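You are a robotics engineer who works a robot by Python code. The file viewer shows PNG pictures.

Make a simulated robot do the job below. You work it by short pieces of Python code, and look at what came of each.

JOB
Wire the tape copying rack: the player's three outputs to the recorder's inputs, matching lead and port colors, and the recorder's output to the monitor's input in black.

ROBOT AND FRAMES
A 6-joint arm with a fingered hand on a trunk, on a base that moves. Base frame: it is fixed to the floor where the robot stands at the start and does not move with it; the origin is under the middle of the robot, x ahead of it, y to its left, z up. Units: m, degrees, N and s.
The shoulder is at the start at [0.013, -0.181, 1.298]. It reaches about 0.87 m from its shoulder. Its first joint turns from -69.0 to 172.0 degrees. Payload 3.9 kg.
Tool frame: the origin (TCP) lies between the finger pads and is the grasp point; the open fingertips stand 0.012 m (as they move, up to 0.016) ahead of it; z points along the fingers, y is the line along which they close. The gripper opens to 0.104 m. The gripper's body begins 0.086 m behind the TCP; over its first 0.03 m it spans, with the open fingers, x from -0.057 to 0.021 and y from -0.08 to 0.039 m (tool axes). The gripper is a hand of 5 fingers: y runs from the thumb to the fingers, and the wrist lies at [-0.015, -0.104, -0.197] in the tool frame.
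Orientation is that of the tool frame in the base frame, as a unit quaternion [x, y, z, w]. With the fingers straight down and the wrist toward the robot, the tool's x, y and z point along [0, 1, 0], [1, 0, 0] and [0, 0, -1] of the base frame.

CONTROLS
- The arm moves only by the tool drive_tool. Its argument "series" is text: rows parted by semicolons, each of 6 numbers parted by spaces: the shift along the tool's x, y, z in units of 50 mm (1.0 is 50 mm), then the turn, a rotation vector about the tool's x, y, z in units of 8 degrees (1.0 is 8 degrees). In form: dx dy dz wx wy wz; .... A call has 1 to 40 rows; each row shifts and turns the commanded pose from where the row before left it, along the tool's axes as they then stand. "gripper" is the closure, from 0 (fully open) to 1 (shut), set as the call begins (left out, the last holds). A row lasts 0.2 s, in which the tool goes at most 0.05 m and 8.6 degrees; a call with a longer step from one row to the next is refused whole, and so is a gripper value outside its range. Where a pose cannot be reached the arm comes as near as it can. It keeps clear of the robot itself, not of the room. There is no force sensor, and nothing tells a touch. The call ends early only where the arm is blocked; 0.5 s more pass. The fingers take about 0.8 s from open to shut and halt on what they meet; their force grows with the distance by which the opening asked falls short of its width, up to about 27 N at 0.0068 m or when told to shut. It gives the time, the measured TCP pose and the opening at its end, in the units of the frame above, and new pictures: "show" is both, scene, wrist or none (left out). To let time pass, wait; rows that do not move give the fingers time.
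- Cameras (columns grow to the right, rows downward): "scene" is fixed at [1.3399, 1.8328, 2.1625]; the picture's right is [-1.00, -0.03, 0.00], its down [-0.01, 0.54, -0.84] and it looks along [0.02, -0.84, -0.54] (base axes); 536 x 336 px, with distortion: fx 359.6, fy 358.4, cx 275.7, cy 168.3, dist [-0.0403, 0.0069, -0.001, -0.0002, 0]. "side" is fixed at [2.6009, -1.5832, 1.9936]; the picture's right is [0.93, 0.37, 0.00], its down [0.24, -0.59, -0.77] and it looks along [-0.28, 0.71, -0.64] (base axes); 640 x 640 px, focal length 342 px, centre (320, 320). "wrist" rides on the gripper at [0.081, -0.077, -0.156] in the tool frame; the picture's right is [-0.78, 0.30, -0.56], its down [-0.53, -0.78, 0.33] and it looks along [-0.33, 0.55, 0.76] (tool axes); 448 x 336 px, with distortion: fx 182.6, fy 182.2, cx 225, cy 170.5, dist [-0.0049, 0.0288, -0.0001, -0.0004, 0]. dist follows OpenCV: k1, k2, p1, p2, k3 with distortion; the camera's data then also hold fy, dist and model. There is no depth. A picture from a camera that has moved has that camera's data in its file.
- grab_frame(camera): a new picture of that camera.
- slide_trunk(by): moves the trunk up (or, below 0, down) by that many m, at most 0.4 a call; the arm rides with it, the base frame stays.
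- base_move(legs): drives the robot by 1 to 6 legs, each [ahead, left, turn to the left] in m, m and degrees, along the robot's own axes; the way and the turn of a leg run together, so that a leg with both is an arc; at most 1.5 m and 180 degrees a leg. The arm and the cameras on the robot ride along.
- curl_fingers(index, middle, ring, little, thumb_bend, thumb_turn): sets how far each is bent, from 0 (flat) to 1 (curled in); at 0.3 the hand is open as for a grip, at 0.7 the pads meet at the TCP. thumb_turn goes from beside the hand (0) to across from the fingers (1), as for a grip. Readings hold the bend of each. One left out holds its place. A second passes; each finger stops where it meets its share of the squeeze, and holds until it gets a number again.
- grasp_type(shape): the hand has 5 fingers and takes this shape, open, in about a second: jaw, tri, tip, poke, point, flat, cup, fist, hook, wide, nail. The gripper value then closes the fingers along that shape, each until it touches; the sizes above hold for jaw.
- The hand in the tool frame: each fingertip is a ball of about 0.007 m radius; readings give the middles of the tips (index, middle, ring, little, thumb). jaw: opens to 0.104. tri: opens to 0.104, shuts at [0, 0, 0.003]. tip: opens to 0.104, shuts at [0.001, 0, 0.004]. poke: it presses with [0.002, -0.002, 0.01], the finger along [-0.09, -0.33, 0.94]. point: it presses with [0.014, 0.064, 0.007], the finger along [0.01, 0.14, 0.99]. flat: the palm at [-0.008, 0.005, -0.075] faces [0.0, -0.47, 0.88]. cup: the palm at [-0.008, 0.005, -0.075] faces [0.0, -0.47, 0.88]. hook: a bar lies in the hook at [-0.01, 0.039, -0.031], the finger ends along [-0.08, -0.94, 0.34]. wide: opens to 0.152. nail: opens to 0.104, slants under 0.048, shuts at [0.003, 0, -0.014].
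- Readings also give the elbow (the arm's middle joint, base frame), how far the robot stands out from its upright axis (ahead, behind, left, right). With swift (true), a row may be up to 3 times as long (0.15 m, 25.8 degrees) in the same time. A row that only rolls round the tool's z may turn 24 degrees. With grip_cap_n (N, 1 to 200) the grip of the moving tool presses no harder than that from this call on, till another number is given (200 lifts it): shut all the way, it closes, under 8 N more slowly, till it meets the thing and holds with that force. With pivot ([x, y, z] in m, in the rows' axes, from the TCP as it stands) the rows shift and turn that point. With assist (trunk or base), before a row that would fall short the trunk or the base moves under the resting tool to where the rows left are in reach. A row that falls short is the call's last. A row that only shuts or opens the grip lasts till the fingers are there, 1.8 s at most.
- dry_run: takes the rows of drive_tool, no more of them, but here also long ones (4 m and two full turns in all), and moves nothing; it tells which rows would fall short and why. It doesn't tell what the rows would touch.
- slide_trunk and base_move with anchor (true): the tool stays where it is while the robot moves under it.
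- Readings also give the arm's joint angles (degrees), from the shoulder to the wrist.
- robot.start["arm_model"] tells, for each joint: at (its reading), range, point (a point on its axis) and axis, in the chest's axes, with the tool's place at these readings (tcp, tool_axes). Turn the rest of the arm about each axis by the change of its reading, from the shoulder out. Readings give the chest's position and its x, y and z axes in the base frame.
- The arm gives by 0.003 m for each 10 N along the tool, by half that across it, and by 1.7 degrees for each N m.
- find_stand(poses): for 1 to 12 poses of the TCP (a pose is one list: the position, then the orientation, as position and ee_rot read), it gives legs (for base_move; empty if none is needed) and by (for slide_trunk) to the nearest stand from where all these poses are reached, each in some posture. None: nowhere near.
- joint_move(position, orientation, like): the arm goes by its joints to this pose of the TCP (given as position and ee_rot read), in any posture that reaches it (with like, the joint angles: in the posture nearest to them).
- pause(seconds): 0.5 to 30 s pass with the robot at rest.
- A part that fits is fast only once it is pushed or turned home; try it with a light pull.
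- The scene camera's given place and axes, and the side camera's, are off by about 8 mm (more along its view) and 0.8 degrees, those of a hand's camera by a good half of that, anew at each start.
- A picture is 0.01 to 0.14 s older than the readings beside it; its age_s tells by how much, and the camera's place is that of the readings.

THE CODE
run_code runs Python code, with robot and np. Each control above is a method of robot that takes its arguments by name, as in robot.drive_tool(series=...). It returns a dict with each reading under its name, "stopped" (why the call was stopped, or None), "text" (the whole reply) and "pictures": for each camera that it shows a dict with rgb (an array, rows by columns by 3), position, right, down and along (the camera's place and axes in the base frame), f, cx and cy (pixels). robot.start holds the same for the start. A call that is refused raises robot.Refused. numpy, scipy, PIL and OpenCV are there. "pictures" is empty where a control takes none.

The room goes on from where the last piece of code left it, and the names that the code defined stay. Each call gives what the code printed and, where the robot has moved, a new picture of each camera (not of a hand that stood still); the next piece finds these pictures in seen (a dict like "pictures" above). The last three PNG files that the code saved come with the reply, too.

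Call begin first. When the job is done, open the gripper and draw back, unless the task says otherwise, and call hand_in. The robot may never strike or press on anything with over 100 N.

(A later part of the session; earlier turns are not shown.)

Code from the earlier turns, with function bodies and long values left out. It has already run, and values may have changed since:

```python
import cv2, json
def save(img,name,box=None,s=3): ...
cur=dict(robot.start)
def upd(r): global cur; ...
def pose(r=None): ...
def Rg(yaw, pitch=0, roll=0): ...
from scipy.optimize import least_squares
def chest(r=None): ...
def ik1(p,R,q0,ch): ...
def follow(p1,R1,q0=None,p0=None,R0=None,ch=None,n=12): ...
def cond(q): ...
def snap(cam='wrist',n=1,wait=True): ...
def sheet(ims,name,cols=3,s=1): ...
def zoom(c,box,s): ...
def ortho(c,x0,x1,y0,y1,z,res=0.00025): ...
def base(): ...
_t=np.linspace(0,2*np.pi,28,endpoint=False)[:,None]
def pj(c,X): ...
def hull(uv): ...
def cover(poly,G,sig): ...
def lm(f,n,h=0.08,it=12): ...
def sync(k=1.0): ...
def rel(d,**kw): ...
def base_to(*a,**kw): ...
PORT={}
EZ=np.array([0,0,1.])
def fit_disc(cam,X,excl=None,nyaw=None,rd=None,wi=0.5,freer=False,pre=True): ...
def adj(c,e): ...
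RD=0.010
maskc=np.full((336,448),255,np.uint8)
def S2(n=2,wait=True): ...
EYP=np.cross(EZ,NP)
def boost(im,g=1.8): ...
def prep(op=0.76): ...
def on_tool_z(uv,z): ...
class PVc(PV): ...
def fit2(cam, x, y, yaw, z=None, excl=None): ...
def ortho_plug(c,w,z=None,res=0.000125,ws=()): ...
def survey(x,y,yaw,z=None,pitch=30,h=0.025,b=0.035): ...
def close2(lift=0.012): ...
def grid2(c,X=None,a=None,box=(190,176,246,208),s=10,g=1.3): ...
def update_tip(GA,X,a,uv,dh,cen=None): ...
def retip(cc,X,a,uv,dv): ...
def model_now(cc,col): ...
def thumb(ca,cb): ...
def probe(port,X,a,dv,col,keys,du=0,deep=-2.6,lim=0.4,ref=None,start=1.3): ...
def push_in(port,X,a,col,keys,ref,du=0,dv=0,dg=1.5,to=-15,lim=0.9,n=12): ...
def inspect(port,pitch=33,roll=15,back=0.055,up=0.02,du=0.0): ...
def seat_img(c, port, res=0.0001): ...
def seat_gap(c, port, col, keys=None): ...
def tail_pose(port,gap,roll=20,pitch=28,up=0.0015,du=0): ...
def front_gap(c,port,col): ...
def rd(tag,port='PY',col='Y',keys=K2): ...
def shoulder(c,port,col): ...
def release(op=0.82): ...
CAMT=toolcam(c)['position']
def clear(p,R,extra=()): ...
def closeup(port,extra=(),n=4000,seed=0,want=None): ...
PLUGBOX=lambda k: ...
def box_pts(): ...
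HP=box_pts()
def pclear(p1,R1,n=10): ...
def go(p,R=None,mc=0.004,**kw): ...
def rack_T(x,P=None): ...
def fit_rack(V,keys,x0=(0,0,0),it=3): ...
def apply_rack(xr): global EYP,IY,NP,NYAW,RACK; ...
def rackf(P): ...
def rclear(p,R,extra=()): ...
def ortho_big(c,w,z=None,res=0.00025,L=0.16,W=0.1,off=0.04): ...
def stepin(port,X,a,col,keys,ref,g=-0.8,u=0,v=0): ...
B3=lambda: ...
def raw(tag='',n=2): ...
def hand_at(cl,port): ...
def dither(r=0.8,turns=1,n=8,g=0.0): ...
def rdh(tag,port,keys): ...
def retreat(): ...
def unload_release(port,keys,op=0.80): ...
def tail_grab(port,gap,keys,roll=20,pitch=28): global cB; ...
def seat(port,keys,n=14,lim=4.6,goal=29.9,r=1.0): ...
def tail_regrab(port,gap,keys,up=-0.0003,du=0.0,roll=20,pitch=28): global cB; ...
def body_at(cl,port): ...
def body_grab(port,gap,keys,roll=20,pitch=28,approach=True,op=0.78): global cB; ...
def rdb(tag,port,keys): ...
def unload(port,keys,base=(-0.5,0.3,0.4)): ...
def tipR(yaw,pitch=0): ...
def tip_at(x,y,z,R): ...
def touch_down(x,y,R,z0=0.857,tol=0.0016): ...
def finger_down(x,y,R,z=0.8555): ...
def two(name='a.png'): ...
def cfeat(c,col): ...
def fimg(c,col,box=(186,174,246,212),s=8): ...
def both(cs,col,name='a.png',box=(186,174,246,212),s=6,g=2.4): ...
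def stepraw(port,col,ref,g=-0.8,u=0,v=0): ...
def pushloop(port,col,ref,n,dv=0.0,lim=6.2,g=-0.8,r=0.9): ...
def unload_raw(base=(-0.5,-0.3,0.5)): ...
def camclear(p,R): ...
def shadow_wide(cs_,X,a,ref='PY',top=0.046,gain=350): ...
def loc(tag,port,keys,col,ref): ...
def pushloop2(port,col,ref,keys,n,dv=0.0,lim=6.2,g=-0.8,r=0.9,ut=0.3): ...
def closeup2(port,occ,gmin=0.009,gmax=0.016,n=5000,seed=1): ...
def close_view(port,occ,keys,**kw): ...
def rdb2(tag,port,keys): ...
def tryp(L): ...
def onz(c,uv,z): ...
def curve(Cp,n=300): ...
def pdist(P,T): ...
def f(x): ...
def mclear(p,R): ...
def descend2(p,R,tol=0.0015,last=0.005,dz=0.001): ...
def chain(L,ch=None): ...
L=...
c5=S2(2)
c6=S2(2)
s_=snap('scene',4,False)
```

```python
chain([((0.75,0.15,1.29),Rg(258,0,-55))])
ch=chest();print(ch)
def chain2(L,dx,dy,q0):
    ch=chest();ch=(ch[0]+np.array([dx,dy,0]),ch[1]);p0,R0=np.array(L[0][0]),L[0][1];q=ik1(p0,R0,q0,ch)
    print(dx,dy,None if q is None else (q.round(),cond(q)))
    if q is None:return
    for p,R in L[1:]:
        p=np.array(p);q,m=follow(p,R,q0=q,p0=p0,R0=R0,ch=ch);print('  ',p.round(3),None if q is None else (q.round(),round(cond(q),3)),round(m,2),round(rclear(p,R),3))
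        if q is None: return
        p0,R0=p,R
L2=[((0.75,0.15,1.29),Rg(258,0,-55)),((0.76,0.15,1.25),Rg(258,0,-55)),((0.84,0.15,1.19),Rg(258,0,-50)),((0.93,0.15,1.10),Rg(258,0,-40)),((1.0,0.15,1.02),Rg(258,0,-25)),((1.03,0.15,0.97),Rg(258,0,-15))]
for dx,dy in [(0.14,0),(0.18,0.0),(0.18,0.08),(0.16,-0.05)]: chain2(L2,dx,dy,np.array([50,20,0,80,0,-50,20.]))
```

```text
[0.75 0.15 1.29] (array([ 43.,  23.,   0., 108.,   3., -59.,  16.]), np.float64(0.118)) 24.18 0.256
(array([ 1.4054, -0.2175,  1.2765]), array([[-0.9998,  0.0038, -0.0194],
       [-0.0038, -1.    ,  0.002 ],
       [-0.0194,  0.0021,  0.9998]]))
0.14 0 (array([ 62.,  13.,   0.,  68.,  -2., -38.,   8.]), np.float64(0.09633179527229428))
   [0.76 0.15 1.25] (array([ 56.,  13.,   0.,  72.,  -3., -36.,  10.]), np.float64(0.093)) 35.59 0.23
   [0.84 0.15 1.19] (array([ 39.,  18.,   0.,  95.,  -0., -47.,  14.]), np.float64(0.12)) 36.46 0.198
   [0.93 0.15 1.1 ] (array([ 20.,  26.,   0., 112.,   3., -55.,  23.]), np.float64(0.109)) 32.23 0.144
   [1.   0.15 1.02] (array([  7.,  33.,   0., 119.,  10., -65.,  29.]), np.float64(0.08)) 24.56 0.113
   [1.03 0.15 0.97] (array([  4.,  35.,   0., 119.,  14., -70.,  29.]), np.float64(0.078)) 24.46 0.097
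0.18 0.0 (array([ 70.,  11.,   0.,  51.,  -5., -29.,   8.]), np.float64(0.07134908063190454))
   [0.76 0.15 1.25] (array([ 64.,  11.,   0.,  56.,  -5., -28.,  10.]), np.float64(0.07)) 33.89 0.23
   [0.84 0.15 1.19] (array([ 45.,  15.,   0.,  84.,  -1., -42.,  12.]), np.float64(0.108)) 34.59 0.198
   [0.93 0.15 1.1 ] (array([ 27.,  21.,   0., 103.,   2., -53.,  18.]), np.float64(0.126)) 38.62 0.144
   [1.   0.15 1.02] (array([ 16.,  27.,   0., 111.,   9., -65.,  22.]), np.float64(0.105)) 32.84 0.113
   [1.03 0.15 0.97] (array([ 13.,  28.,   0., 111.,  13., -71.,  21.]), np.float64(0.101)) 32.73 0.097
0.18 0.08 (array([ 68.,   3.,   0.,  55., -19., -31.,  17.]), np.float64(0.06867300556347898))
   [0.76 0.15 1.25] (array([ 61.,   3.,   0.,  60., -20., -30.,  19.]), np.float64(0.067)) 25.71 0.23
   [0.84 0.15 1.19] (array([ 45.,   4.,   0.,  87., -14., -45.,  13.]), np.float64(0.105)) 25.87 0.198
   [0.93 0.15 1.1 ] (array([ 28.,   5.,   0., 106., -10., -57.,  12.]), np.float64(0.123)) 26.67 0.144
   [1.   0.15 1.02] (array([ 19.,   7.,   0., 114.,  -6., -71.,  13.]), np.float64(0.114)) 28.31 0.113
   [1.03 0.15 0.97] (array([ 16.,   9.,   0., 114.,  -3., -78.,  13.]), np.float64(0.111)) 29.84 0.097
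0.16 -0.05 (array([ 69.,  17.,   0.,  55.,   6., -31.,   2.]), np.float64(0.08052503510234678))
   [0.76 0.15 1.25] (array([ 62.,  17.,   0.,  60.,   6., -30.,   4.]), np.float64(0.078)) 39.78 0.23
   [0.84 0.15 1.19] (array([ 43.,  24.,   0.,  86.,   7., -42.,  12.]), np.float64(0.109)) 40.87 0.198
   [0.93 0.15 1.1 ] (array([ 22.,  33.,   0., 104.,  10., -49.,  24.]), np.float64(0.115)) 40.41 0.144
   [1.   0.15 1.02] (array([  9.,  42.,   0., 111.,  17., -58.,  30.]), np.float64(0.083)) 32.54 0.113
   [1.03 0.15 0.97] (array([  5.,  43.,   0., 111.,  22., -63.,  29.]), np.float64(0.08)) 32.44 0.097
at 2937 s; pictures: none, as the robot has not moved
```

```python
go(np.array((0.755,0.15,1.29)),Rg(258,0,-55),step=0.008,astep=2.5,k=0)
r=upd(robot.base_move(legs=[[-0.17,0,0]],anchor=True));print(r['text'][:300]);upd(robot.pause(seconds=1));sync();print(base(),pose()[0],cur['fingertips'][0],cur['fingertips'][4])
s_=snap('scene',4,False);d_=snap('side',4,False)
sheet([boost(zoom(s_,(340,110,420,210),7),1.4),boost(zoom(d_,(130,150,210,250),7),1.4)],'a.png',2)
```

```text
time: 2944.3
position: [0.7564, 0.1521, 1.2886]
ee_rot: [-0.557, 0.691, 0.357, -0.291]
gripper_width: 0.0
shape: nail
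bend: [0.76, 0.97, 0.99, 1.0, 0.5, 1.0]
fingertips: [[0.0052, 0.0062, -0.0129], [-0.0089, -0.0026, -0.0529], [-0.0259, -0.0068, -0.0611], [-0.0359, -0.0074, -0.0664], [0.0032, -0.010
[   1.5518   -0.2207 -179.9   ] [0.7566 0.1524 1.2889] [0.0052, 0.0062, -0.0129] [0.0032, -0.0101, -0.015]
at 2945 s; pictures: scene, wrist, side, a.png
```

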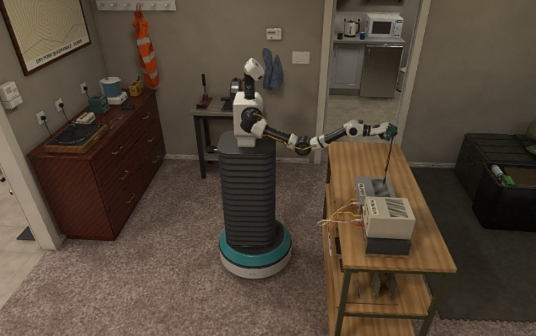

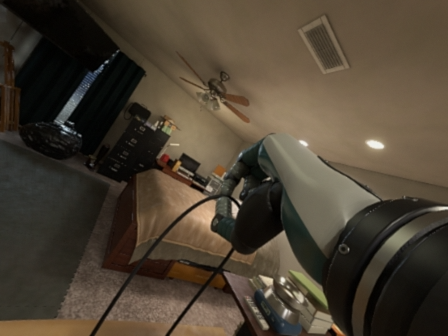

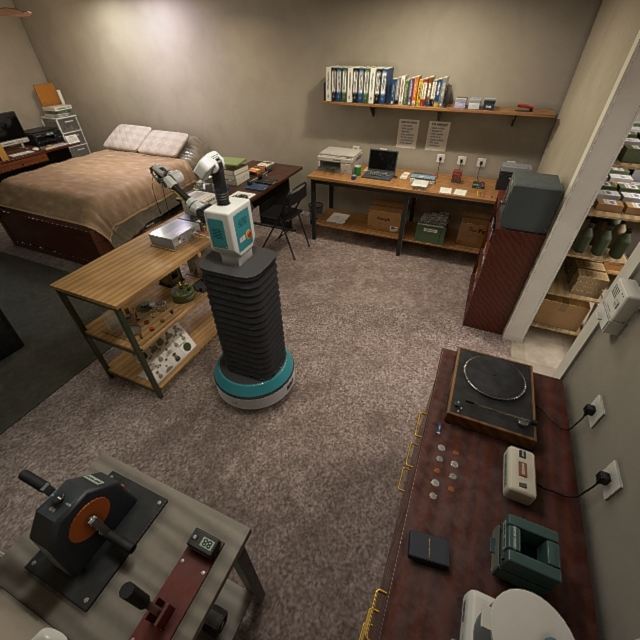

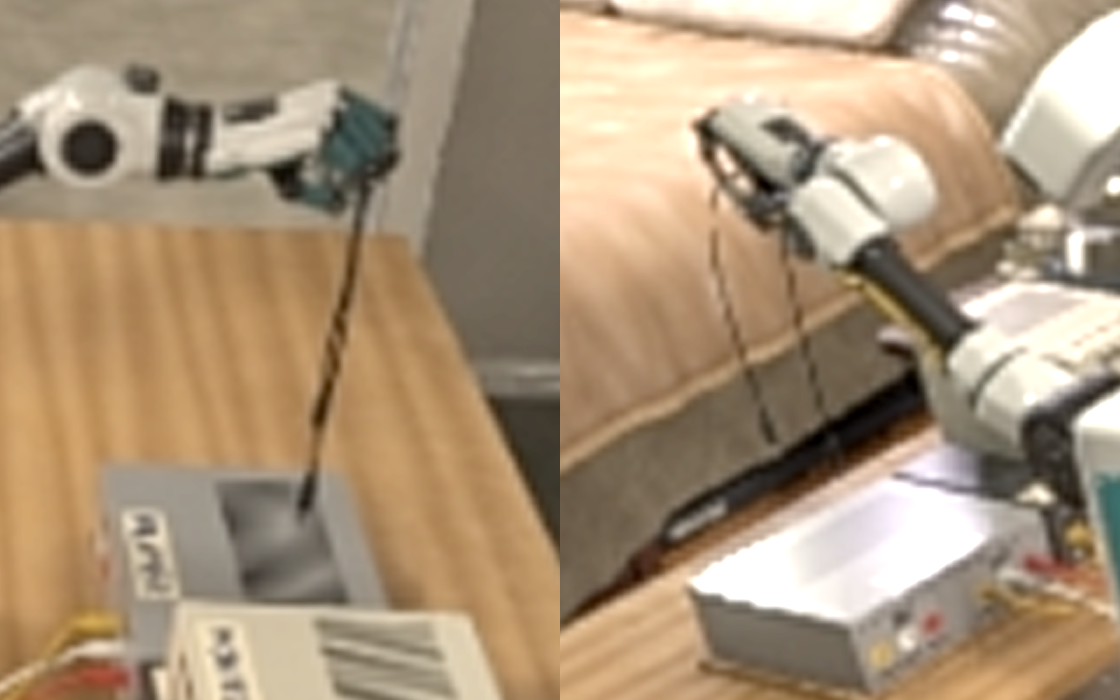

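```python
L3=[((0.75,0.15,1.255),Rg(258,0,-55)),((0.778,0.15,1.19),Rg(258,0,-52)),((0.85,0.15,1.145),Rg(258,0,-45)),((0.94,0.15,1.085),Rg(258,0,-35))]
chain(L3)
for p,R in L3: go(np.array(p),R,step=0.008,astep=2.5,k=0)
c=S2(3);print(cur['fingertips'][0],cur['fingertips'][4])
s_=snap('scene',4,False);d_=snap('side',4,False)
sheet([boost(zoom(s_,(330,130,410,230),7),1.4),boost(zoom(d_,(130,170,210,270),7),1.2)],'a.png',2)
```

```text
[0.75  0.15  1.255] (array([ 64.,  11.,   0.,  56.,  -5., -28.,   9.]), np.float64(0.071)) 34.07 0.233
[0.778 0.15  1.19 ] (array([ 54.,  12.,   0.,  66.,  -4., -31.,  11.]), np.float64(0.079)) 34.17 0.2
[0.85  0.15  1.145] (array([ 40.,  16.,   0.,  87.,  -0., -46.,  13.]), np.float64(0.116)) 35.43 0.178
[0.94  0.15  1.085] (array([ 25.,  22.,   0., 106.,   5., -59.,  18.]), np.float64(0.121)) 38.11 0.138
[0.0052, 0.0062, -0.0129] [0.0032, -0.0101, -0.015]
at 2956 s; pictures: scene, wrist, side, a.png
```

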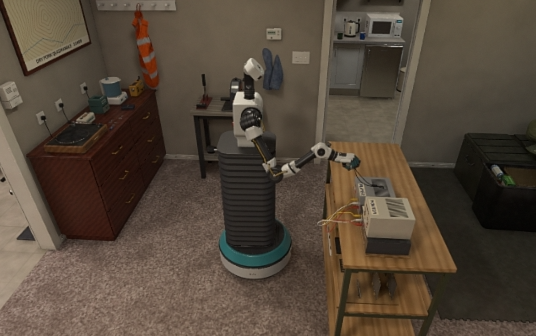

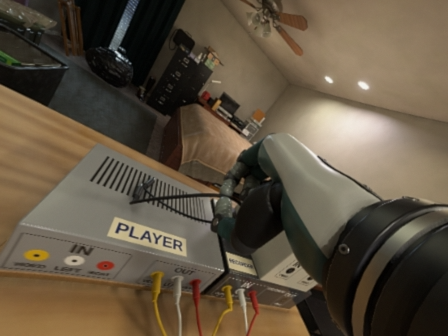

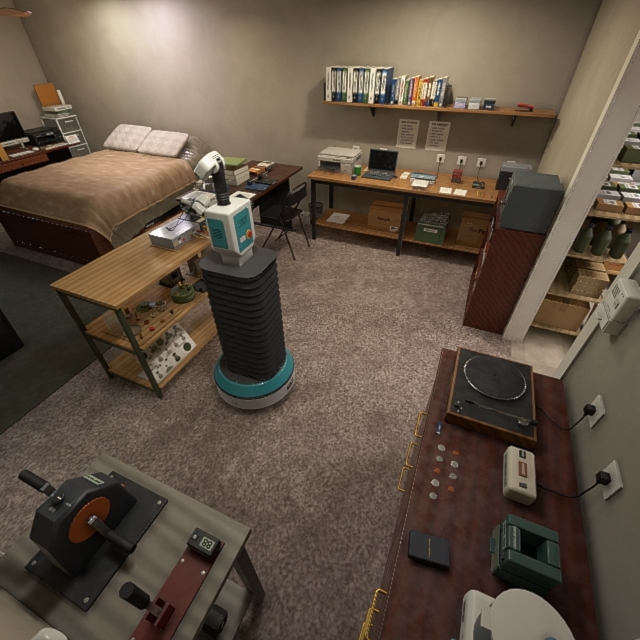

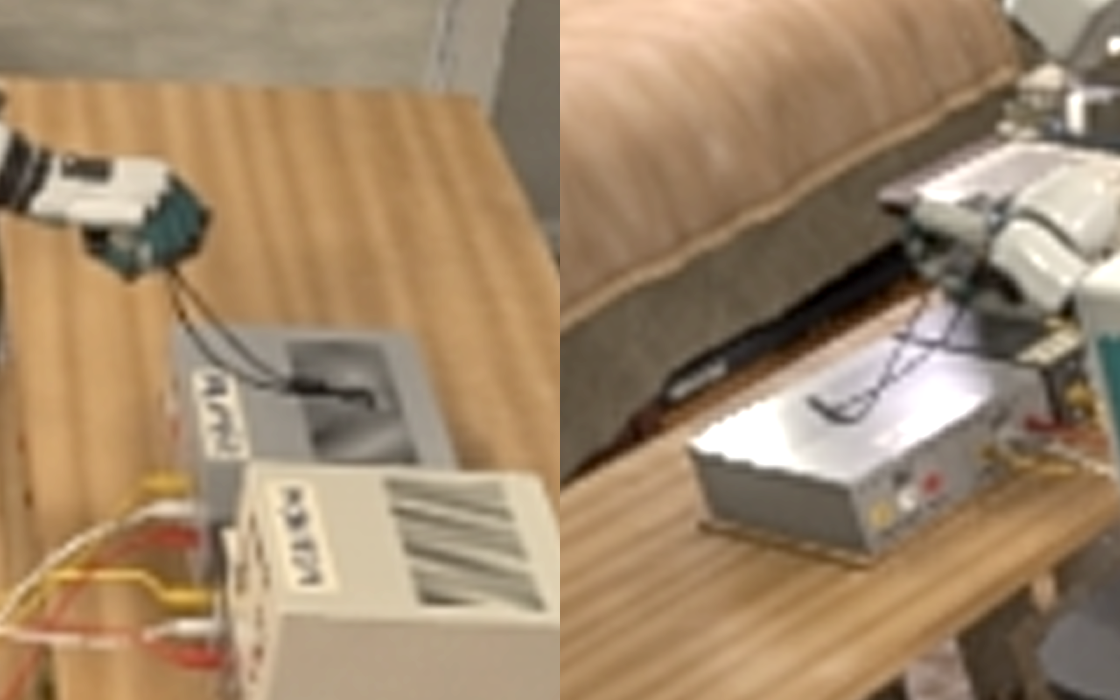

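```python
c=S2(4)
im=boost(ortho(c,0.72,0.93,0.02,0.28,0.946,res=0.0003),1.6)
save(np.vstack([cv2.resize(boost(zoom(c,(110,155,250,245),6),1.6),(700,450)),im[:,:700]]),'a.png',s=1)
```

```text
at 2956 s; pictures: scene, wrist, side, a.png
```

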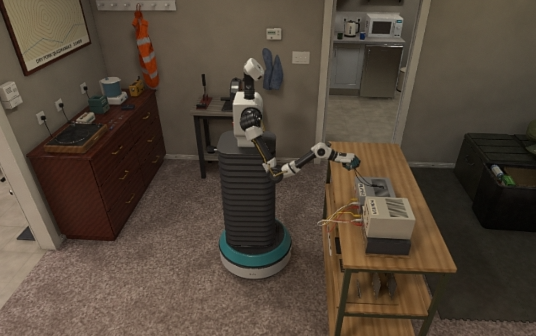

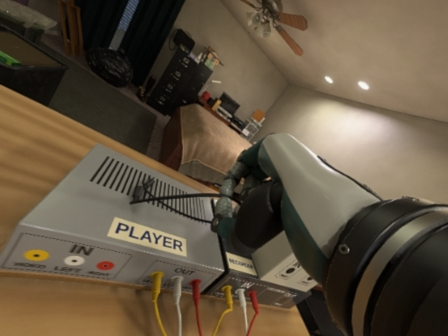

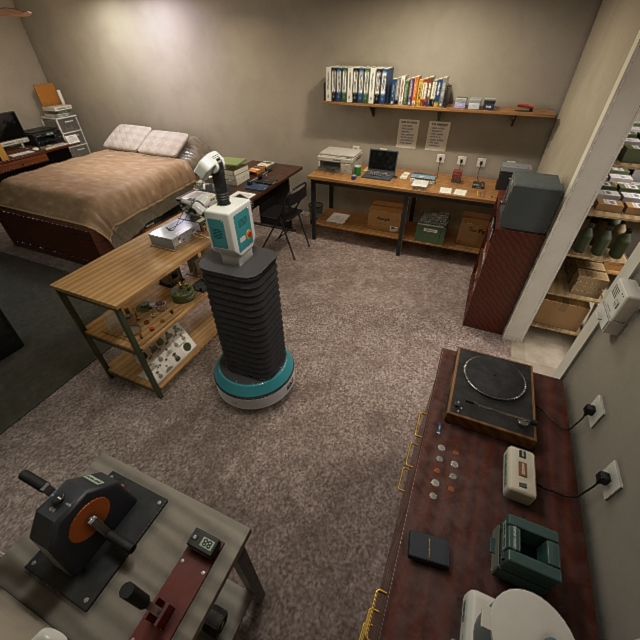

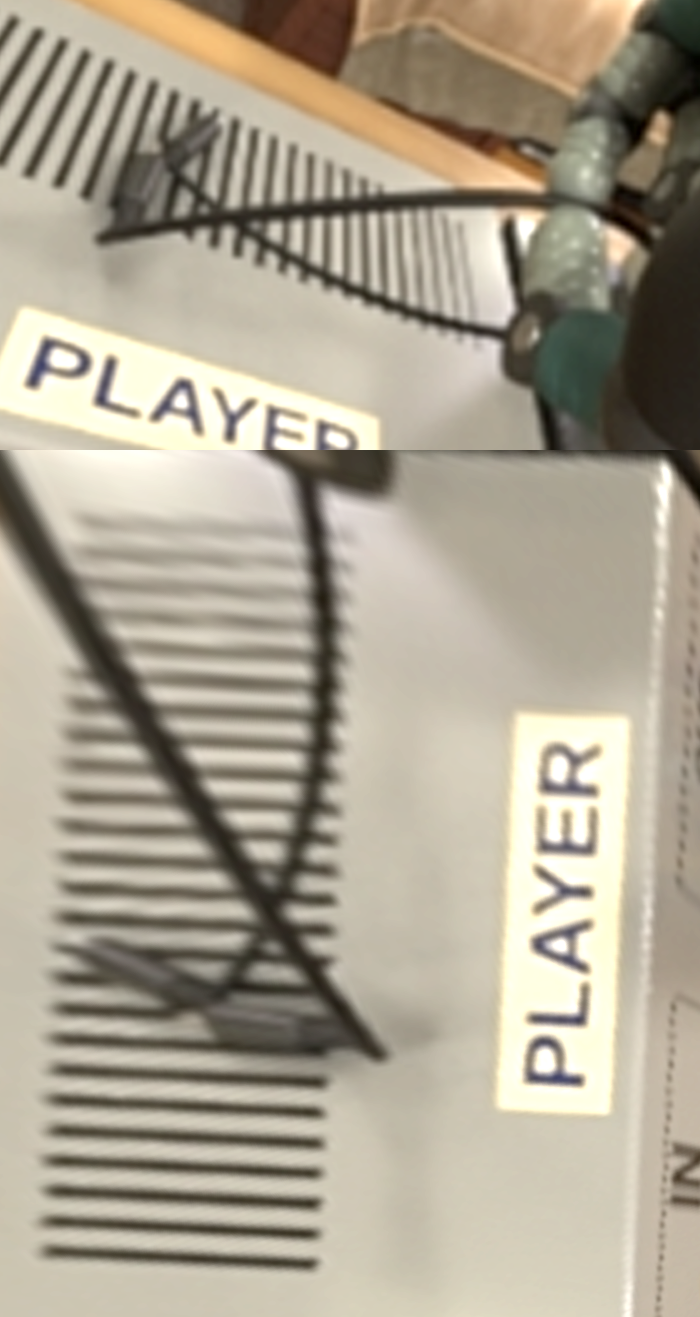

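```python
L4=[((0.85,0.15,1.15),Rg(258,0,-45)),((0.785,0.15,1.21),Rg(258,0,-52)),((0.76,0.16,1.28),Rg(258,0,-55)),((0.755,0.235,1.28),Rg(258,0,-55))]
L5=[((0.755,0.235,1.252),Rg(258,0,-55)),((0.775,0.21,1.215),Rg(258,0,-53)),((0.785,0.18,1.185),Rg(258,0,-52)),((0.85,0.175,1.145),Rg(258,0,-45)),((0.94,0.175,1.085),Rg(258,0,-35))]
chain(L4+L5)
for p,R in L4: go(np.array(p),R,step=0.008,astep=2.5,k=0)
upd(robot.pause(seconds=2));print(cur['fingertips'][0],cur['fingertips'][4])
d0=snap('side',3,False)
for p,R in L5: go(np.array(p),R,step=0.007,astep=2.5,k=0)
c=S2(4);print(cur['fingertips'][0],cur['fingertips'][4])
im=boost(ortho(c,0.72,0.93,0.05,0.31,0.946,res=0.0003),1.6)
save(np.vstack([cv2.resize(boost(zoom(c,(110,155,250,245),6),1.6),(700,450)),im[:,:700]]),'a.png',s=1)
```

```text
[0.85 0.15 1.15] (array([ 41.,  16.,   0.,  87.,   0., -46.,  12.]), np.float64(0.117)) 39.01 0.183
[0.785 0.15  1.21 ] (array([ 54.,  13.,   0.,  69.,  -3., -35.,  10.]), np.float64(0.089)) 35.66 0.209
[0.76 0.16 1.28] (array([ 66.,  13.,   0.,  59.,  -2., -32.,   7.]), np.float64(0.082)) 35.57 0.242
[0.755 0.235 1.28 ] (array([ 72.,  19.,   0.,  47.,  13., -27.,  -5.]), np.float64(0.064)) 36.2 0.195
[0.755 0.235 1.252] (array([ 69.,  20.,   0.,  48.,  14., -25.,  -5.]), np.float64(0.06)) 42.47 0.171
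[0.775 0.21  1.215] (array([ 59.,  19.,   0.,  60.,   8., -29.,   3.]), np.float64(0.076)) 41.53 0.162
[0.785 0.18  1.185] (array([ 53.,  16.,   0.,  66.,   1., -30.,   9.]), np.float64(0.08)) 38.94 0.171
[0.85  0.175 1.145] (array([ 41.,  19.,   0.,  85.,   4., -44.,  12.]), np.float64(0.114)) 39.19 0.161
[0.94  0.175 1.085] (array([ 25.,  28.,   0., 104.,   9., -57.,  19.]), np.float64(0.119)) 39.88 0.138
[0.0052, 0.0062, -0.0129] [0.0032, -0.0101, -0.015]
[0.0052, 0.0062, -0.0129] [0.0032, -0.0101, -0.015]
at 2982 s; pictures: scene, wrist, side, a.png
```

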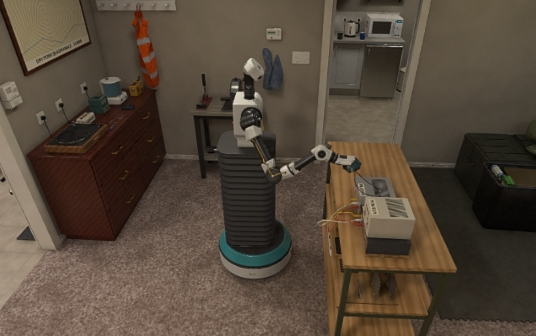

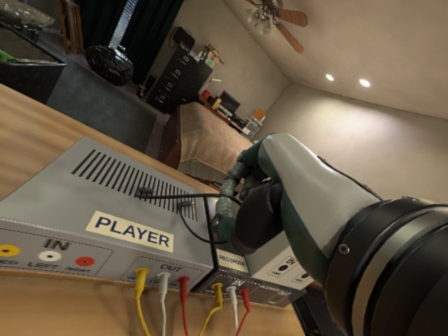

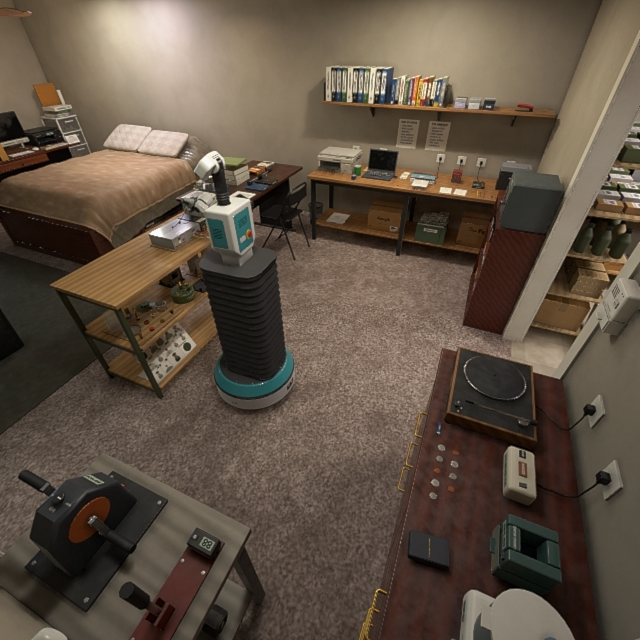

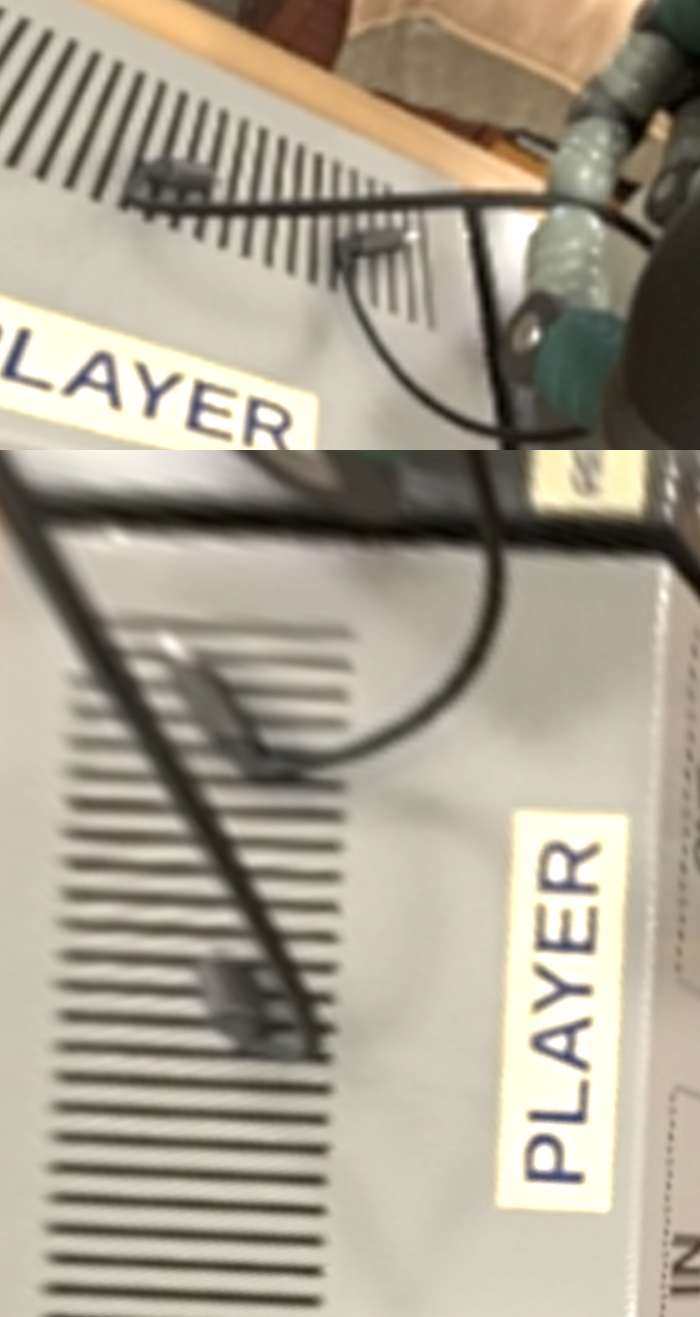

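```python
L6=[((0.995,0.20,1.02),Rg(258,0,-22)),((1.02,0.215,0.975),Rg(258,0,-10))]
chain(L6)
for p,R in L6: go(np.array(p),R,step=0.007,astep=2.5,k=0)
c=S2(4);print(cur['fingertips'][0],cur['fingertips'][4])
im=boost(ortho(c,0.72,0.93,0.05,0.31,0.946,res=0.0003),1.6)
save(np.vstack([cv2.resize(boost(zoom(c,(70,100,250,215),6),1.6),(700,450)),im[:,:700]]),'a.png',s=1)
```

```text
[0.995 0.2   1.02 ] (array([ 16.,  38.,   0., 108.,  19., -63.,  24.]), np.float64(0.095)) 36.42 0.107
[1.02  0.215 0.975] (array([ 16.,  40.,   0., 104.,  26., -71.,  21.]), np.float64(0.092)) 36.63 0.085
[0.0052, 0.0062, -0.0129] [0.0032, -0.0101, -0.015]
at 2989 s; pictures: scene, wrist, side, a.png
```

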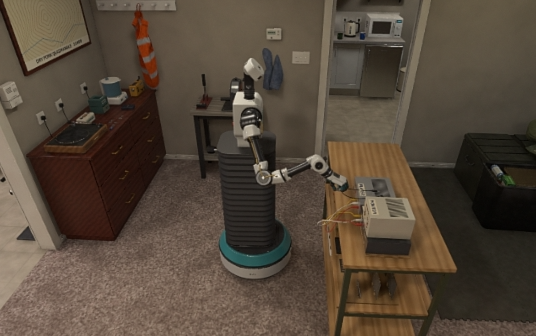

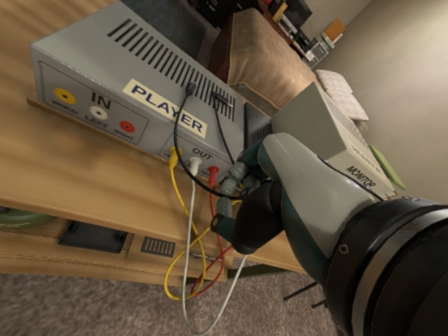

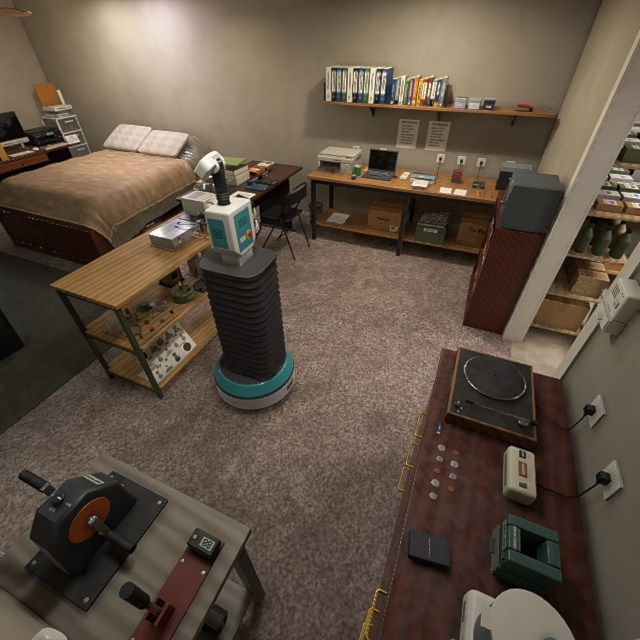

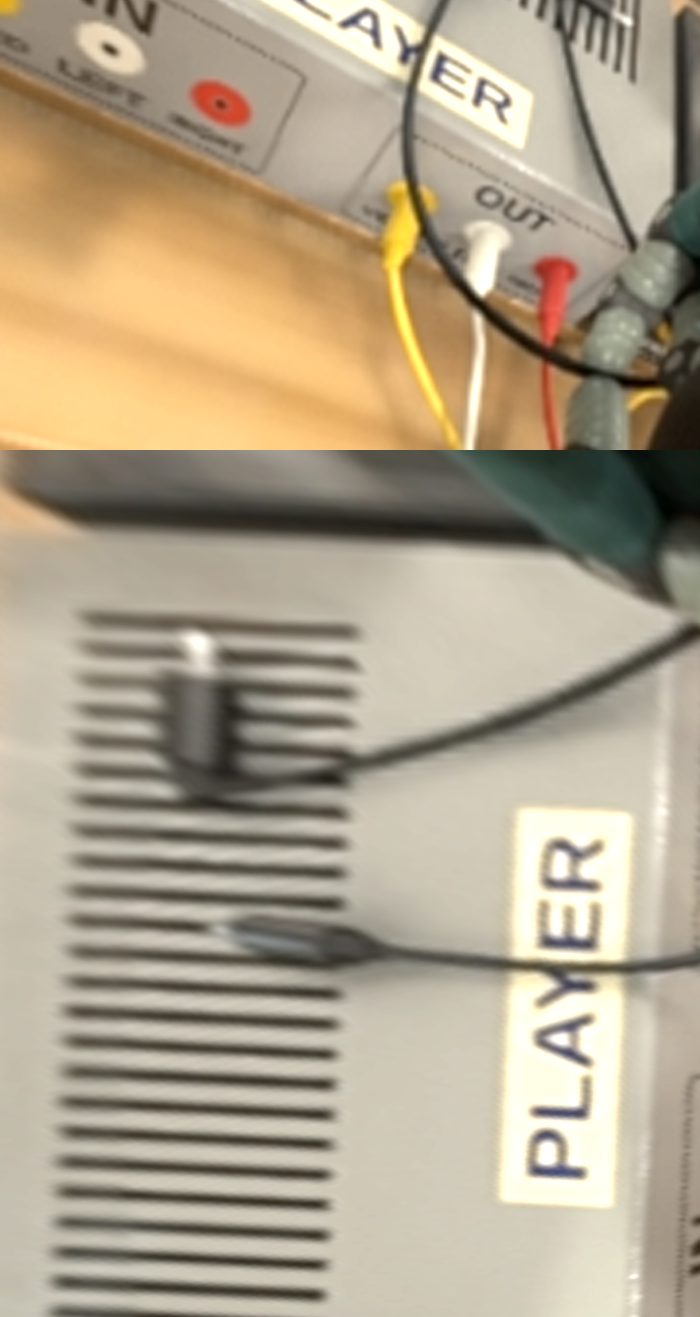

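```python
go(np.array((1.015,0.215,0.935)),Rg(258,0,-5),step=0.006,astep=2.5,k=0)
release(0.72);upd(robot.pause(seconds=1));c1=S2(2)
rel([0.0,0,0.05],step=0.008);rel([-0.03,0,0.06],step=0.01);sync()
c=S2(3)
sheet([cv2.resize(boost(x['rgb'],1.3),None,fx=1.6,fy=1.6,interpolation=cv2.INTER_CUBIC) for x in (c1,c)],'a.png',2)
```

```text
at 2998 s; pictures: scene, wrist, side, a.png
```

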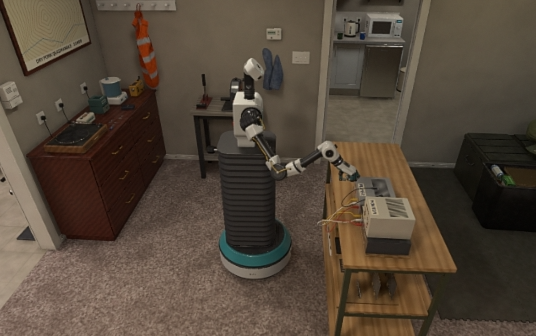

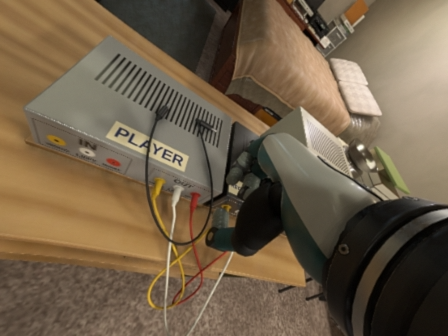

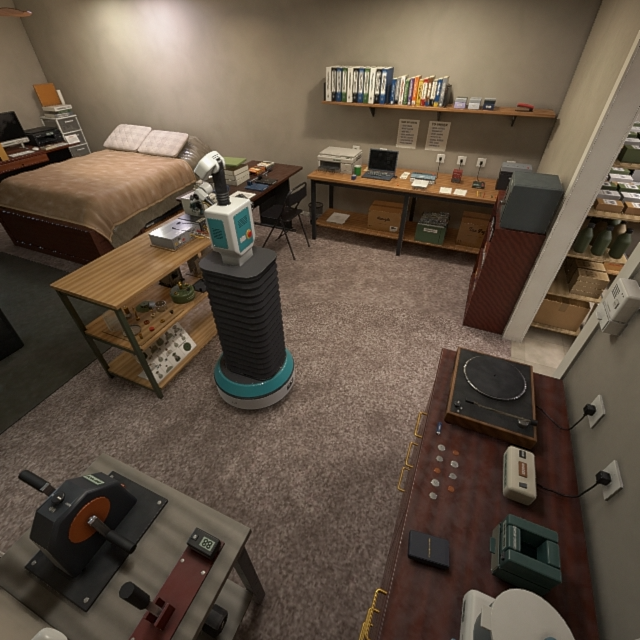

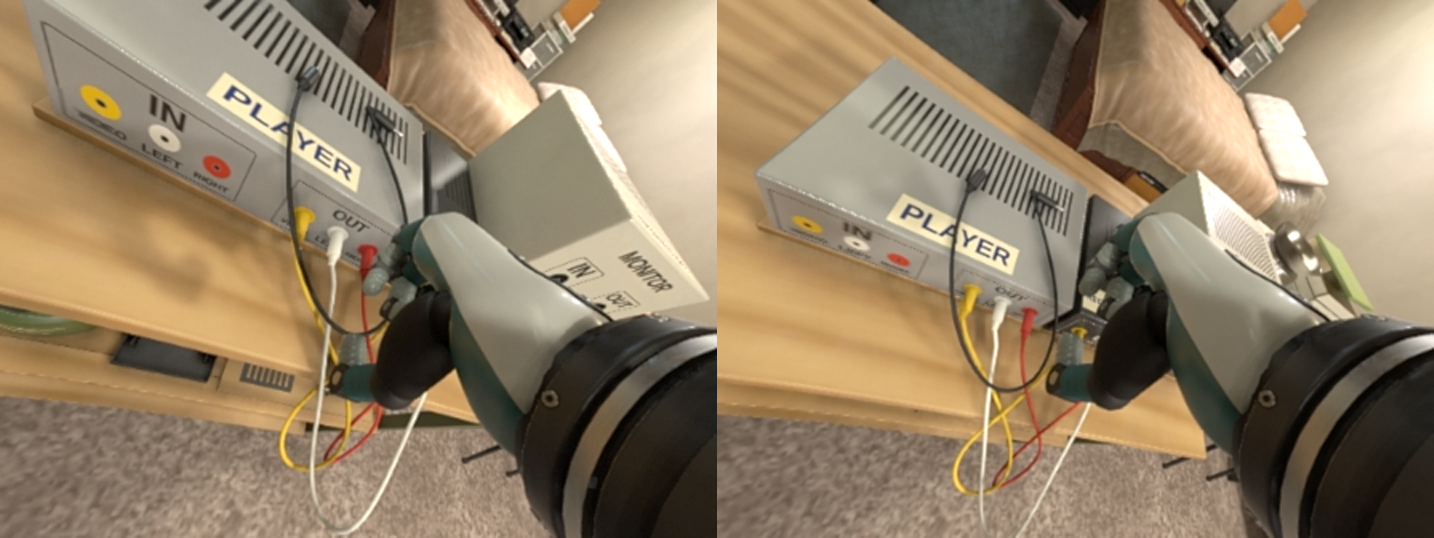

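```python
prep(0.8)
L=[((1.0,0.21,1.06),Rg(215,20,0)),((1.0,0.20,1.06),Rg(185,35,5))]
chain(L)
for p,R in L: go(np.array(p),R,step=0.02,astep=4)
base_to(1.56,0.05,180);print(base(),pose()[0])
print({k:v.round(4).tolist() for k,v in PORT.items()})
tryp([((1.02,0.50,0.97),Rg(180,45,15)),((1.0,0.50,0.93),Rg(180,55,15)),((0.99,0.50,0.91),Rg(180,45,22)),((1.0,0.50,0.92),Rg(200,55,15))])
```

```text
[1.   0.21 1.06] (array([ 33.,  31.,   0., 101.,  11., -96.,  59.]), np.float64(0.095)) 19.11 0.132
[1.   0.2  1.06] (array([ 30.,  22.,   0., 104.,  -8., -98.,  90.]), np.float64(0.106)) 16.87 0.143
base [1.5606, 0.0501, -180.3] tcp [1.0091, 0.4689, 1.0621]
[   1.5605    0.0501 -180.3   ] [1.0078 0.473  1.0594]
{'PY': [0.9148, 0.1789, 0.896], 'PW': [0.9167, 0.2149, 0.896], 'PR': [0.9183, 0.2506, 0.8962], 'RY': [0.9216, 0.3246, 0.8958], 'RW': [0.9234, 0.3606, 0.896], 'RR': [0.9254, 0.3963, 0.8963], 'MI': [0.9259, 0.4176, 0.992], 'MO': [0.9298, 0.4972, 0.9922], 'RO': [0.9301, 0.5073, 0.896], 'IY': [0.9079, 0.0312, 0.896], 'IW': [0.9096, 0.0669, 0.896], 'IR': [0.9113, 0.1029, 0.896]}
[1.02 0.5  0.97] (array([ 14.,  30.,   0., 102.,   2., -79., 114.]), np.float64(0.108)) 18.54 0.071
[1.   0.5  0.93] (array([ 11.,  25.,   0.,  94.,  -8., -61., 123.]), np.float64(0.126)) 19.94 0.069
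[0.99 0.5  0.91] (array([ 18.,  26.,   0.,  89.,   5., -70., 114.]), np.float64(0.13)) 19.28 0.06
[1.   0.5  0.92] (array([  7.,  36.,   0.,  94.,  17., -48., 104.]), np.float64(0.114)) 20.38 0.059
at 3009 s; pictures: scene, wrist, side
```

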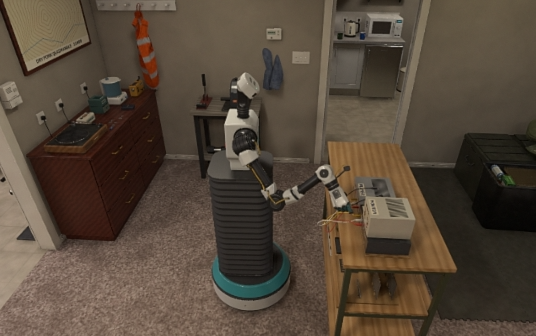

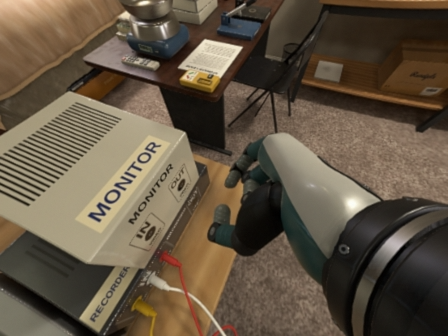

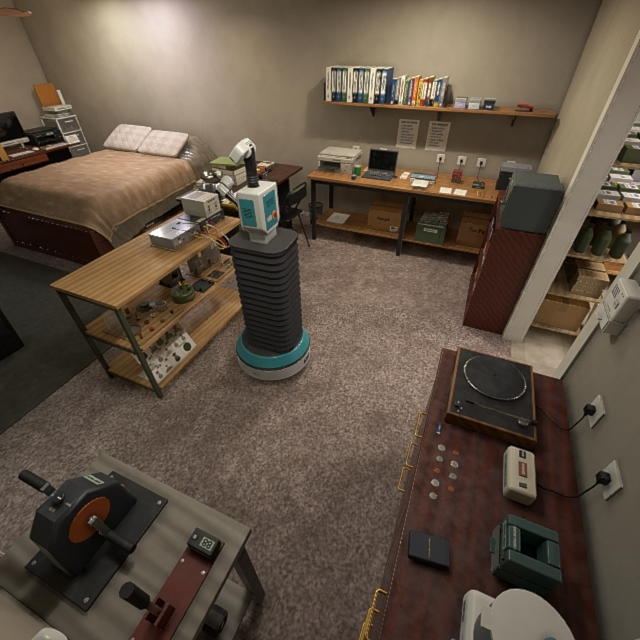

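```python
VV=[]
for p,R in [((1.0,0.53,0.97),Rg(180,45,15)),((0.975,0.55,0.93),Rg(180,58,15)),((0.97,0.54,0.905),Rg(178,42,22)),((0.965,0.56,0.90),Rg(178,65,10))]:
    p=np.array(p);print(round(rclear(p,R),3),(p+R@CAMT).round(3),round((p+HP@R.T)[:,2].min(),3))
    if (p+HP@R.T)[:,2].min()<0.86: print('skip');continue
    try: go(p,R,step=0.015,astep=3);VV.append(S2(4))
    except Exception as e: print(e)
tl=[]
for v in VV:
    for k in ('RO','MO','MI'):
        u,w=pj(v,PORT[k])[0];im=boost(zoom(v,(u-20,w-20,u+20,w+20),7),2.2 if k=='RO' else 1.3).copy();im=cv2.resize(im,(280,280));tl.append(im)
sheet(tl,'a.png',6)
```

```text
0.07 [1.059 0.495 1.158] 0.939
0.046 [1.072 0.51  1.101] 0.886
0.039 [1.02  0.527 1.099] 0.873
0.036 [1.078 0.499 1.054] 0.853
skip
at 3015 s; pictures: scene, wrist, side, a.png
```

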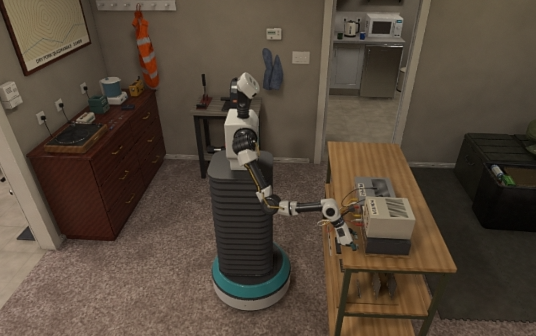

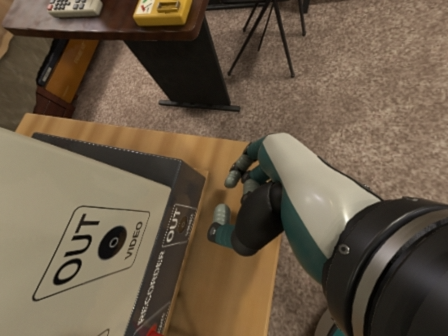

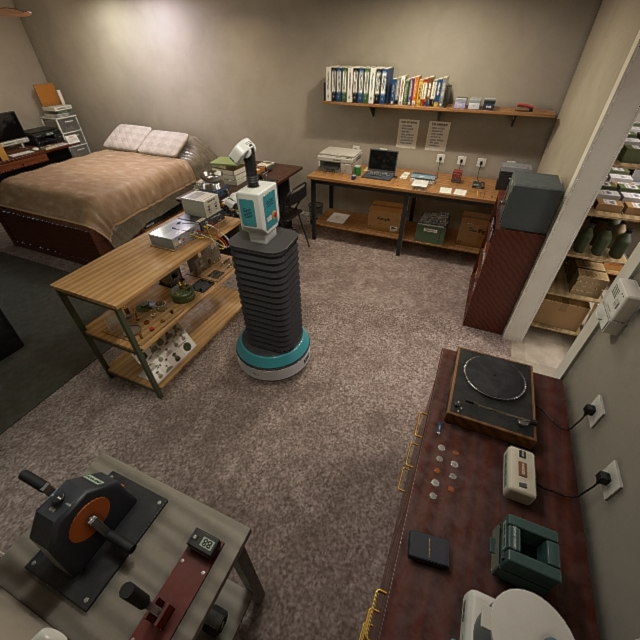

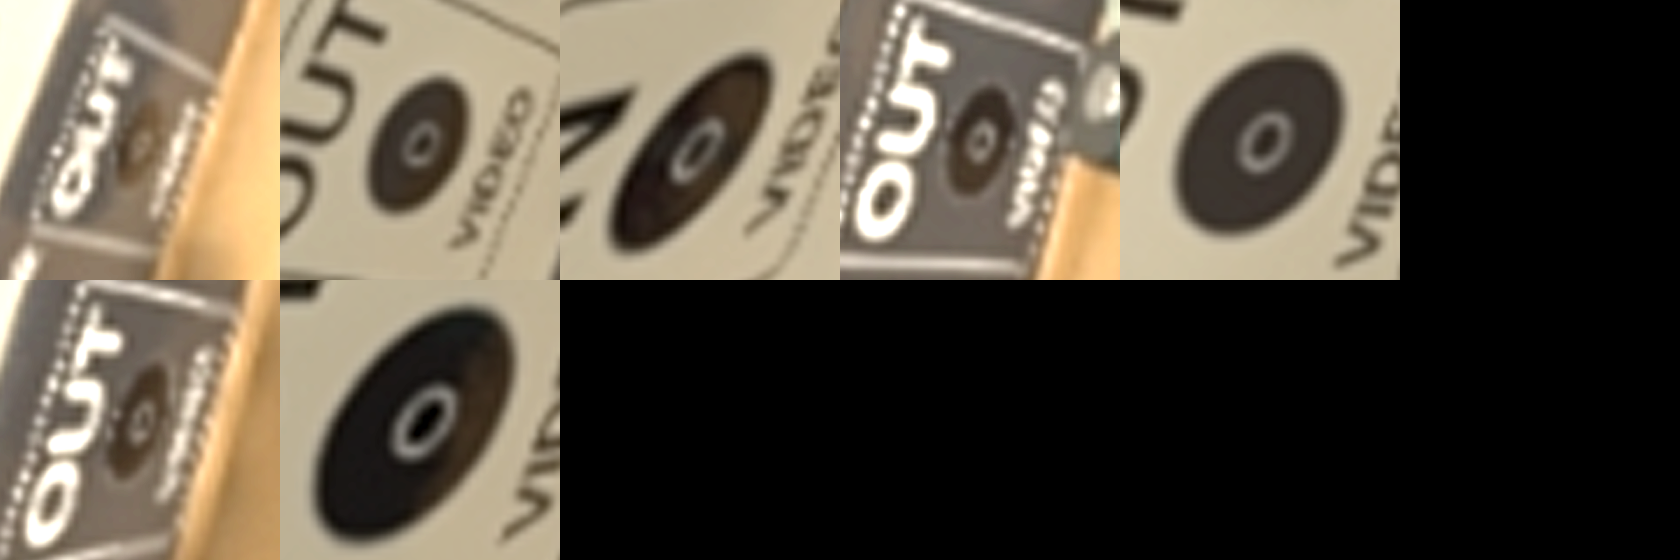

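```python
def fit_ring(cam,X,wi=None):
    X=np.array(X,float);d=X-cam['position'];d/=np.linalg.norm(d);e1=np.cross(d,EZ);e1/=np.linalg.norm(e1);e2=np.cross(d,e1)
    I=cam['rgb'].astype(float).mean(2)
    def poly(X,r): return hull(pj(cam,X+r*(np.cos(_t)*EYP+np.sin(_t)*EZ)))
    for sig in (0.8,0.6):
        P0=poly(X,RD*0.8);lo=np.maximum(np.floor(P0.min(0)-2).astype(int),0);hi=np.minimum(np.ceil(P0.max(0)+2).astype(int),[447,335])
        a_,b=np.meshgrid(np.arange(lo[0],hi[0]+1),np.arange(lo[1],hi[1]+1));G=np.c_[a_.ravel(),b.ravel()].astype(float)
        ok=cover(P0,G,1)[1]<0;G=G[ok];Fv=I[G[:,1].astype(int),G[:,0].astype(int)];g=(G-G.mean(0))/20
        def res(w):
            Y=X+(w[0]*e1+w[1]*e2)/1e3
            A=np.c_[cover(poly(Y,0.0031),G,sig)[0],cover(poly(Y,0.0021),G,sig)[0],np.ones(len(G)),g];return A@np.linalg.lstsq(A,Fv,rcond=None)[0]-Fv
        w=lm(res,2);X=X+(w[0]*e1+w[1]*e2)/1e3
    return X
for p,R in [((0.985,0.50,0.925),Rg(178,50,5)),((1.0,0.49,0.95),Rg(170,55,0))]:
    p=np.array(p);print(round(rclear(p,R),3),(p+R@CAMT).round(3),round((p+HP@R.T)[:,2].min(),3))
    try: go(p,R,step=0.015,astep=3);VV.append(S2(4))
    except Exception as e: print(e)
OB=[]
for i,v in enumerate(VV):
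    for k in ('RO','MO','MI'):
        u,w=pj(v,PORT[k])[0]
        if not(10<u<438 and 10<w<326) or maskc[int(w),int(u)]==0: continue
        Xd=fit_disc(v,PORT[k],excl=maskc,wi=0.4) if k!='RO' else PORT[k];Xr=fit_ring(v,Xd)
        print(i,k,np.round([u,w],1),(pj(v,Xd)[0]-[u,w]).round(2),(pj(v,Xr)[0]-[u,w]).round(2),round(np.linalg.norm(PORT[k]-v['position']),3))
        OB.append((i,k,pj(v,Xr if k=='RO' else Xd)[0]))
```

```text
0.056 [1.057 0.43  1.099] 0.896
0.067 [1.073 0.393 1.11 ] 0.92
0 RO [185.9 216.4] [0. 0.] [0.11 0.61] 0.294
0 MO [144.  211.1] [0.01 0.63] [0.29 0.61] 0.212
0 MI [104.3 299.5] [-0.36  1.1 ] [-0.32  1.39] 0.227
1 RO [194.5 237.4] [0. 0.] [0.24 0.17] 0.249
1 MO [124.8 238.2] [0.59 0.19] [0.8 0.2] 0.18
2 RO [182.5 223.9] [0. 0.] [0.21 0.22] 0.224
2 MO [112.7 241.7] [0.59 0.07] [0.77 0.21] 0.144
3 RO [189.4 200.4] [0. 0.] [-0.25  0.1 ] 0.253
3 MO [140.  166.2] [-0.6 -0.1] [-0.32 -0.17] 0.18
3 MI [ 79.6 263.1] [-1.39  0.29] [-1.17  0.56] 0.171
4 RO [190.1 210.5] [0. 0.] [0.26 0.22] 0.283
4 MO [146.8 177.2] [0.11 0.41] [0.42 0.31] 0.215
4 MI [103.2 255.9] [-0.54  1.18] [-0.22  1.24] 0.192
at 3020 s; pictures: scene, wrist, side
```

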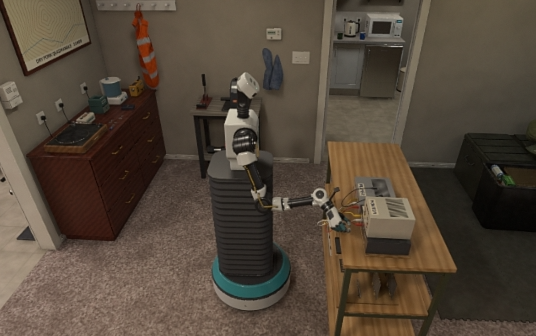

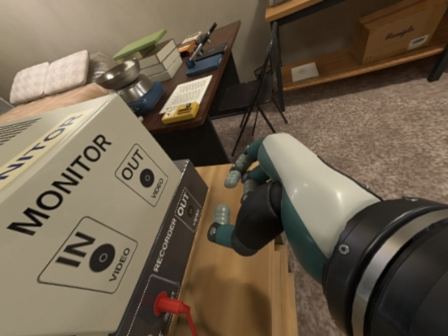

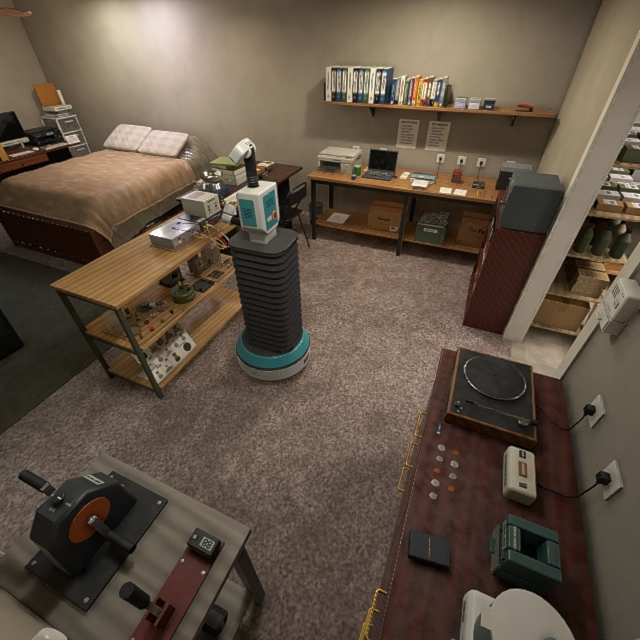

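```python
def fb(y):
    Pn=rack_T(y[:3]);Pn['RO']=Pn['RO']+B3()@y[3:6]/1e3;Pn['MI']=Pn['MI']+B3()@y[6:9]/1e3
    cs=[adj(v,y[9+6*i:15+6*i]/1e3) for i,v in enumerate(VV)]
    return np.r_[np.concatenate([(pj(cs[i],Pn[k])[0]-uv)/0.15 for i,k,uv in OB]),(y[9:].reshape(-1,6)/[.6,.6,.6,1.5,1.5,1.5]).ravel(),y[3:9]/[.3,.7,.2,.3,.5,.2],y[2]/0.2]
s=least_squares(fb,np.zeros(9+6*len(VV)));print(s.x[:9].round(2),s.x[9:].reshape(-1,6).round(1),(s.fun[:2*len(OB)]*0.15).round(2))
print(np.sqrt(np.diag(np.linalg.inv(s.jac.T@s.jac)))[:9].round(2))
print({k:(rackf(v)[0]*1e3).round(1).tolist() for k,v in PORT.items()})
```

```text
[-0.24 -0.29 -0.08  0.09 -0.09  0.04 -0.13 -0.22  0.02] [[-0.1  0.2  0.1  0.4  0.3 -0.3]
 [-0.  -0.2  0.4 -0.2  0.   0.1]
 [-0.  -0.2  0.3  0.1 -0.   0.1]
 [ 0.4 -0.2 -0.3  0.2 -0.1  0.2]
 [-0.3  0.4 -0.1 -0.5  0.4  0.1]] [-0.02 -0.06  0.04  0.02 -0.03  0.    0.06  0.02 -0.05 -0.01  0.04 -0.03
 -0.03  0.02 -0.05 -0.06  0.06  0.01  0.    0.04 -0.05  0.14 -0.04 -0.04
  0.05 -0.05]
[0.79 0.31 0.16 0.16 0.12 0.18 0.24 0.18 0.17]
{'PY': [0.0, 0.0, 896.0], 'PW': [0.2, 36.0, 896.0], 'PR': [0.2, 71.8, 896.2], 'RY': [-0.0, 145.8, 895.8], 'RW': [0.1, 181.9, 896.0], 'RR': [0.4, 217.7, 896.3], 'MI': [-0.1, 238.9, 992.0], 'MO': [0.1, 318.7, 992.2], 'RO': [-0.0, 328.8, 896.0], 'IY': [0.0, -147.9, 896.0], 'IW': [-0.0, -112.2, 896.0], 'IR': [0.0, -76.1, 896.0]}
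at 3020 s; pictures: none, as the robot has not moved
```

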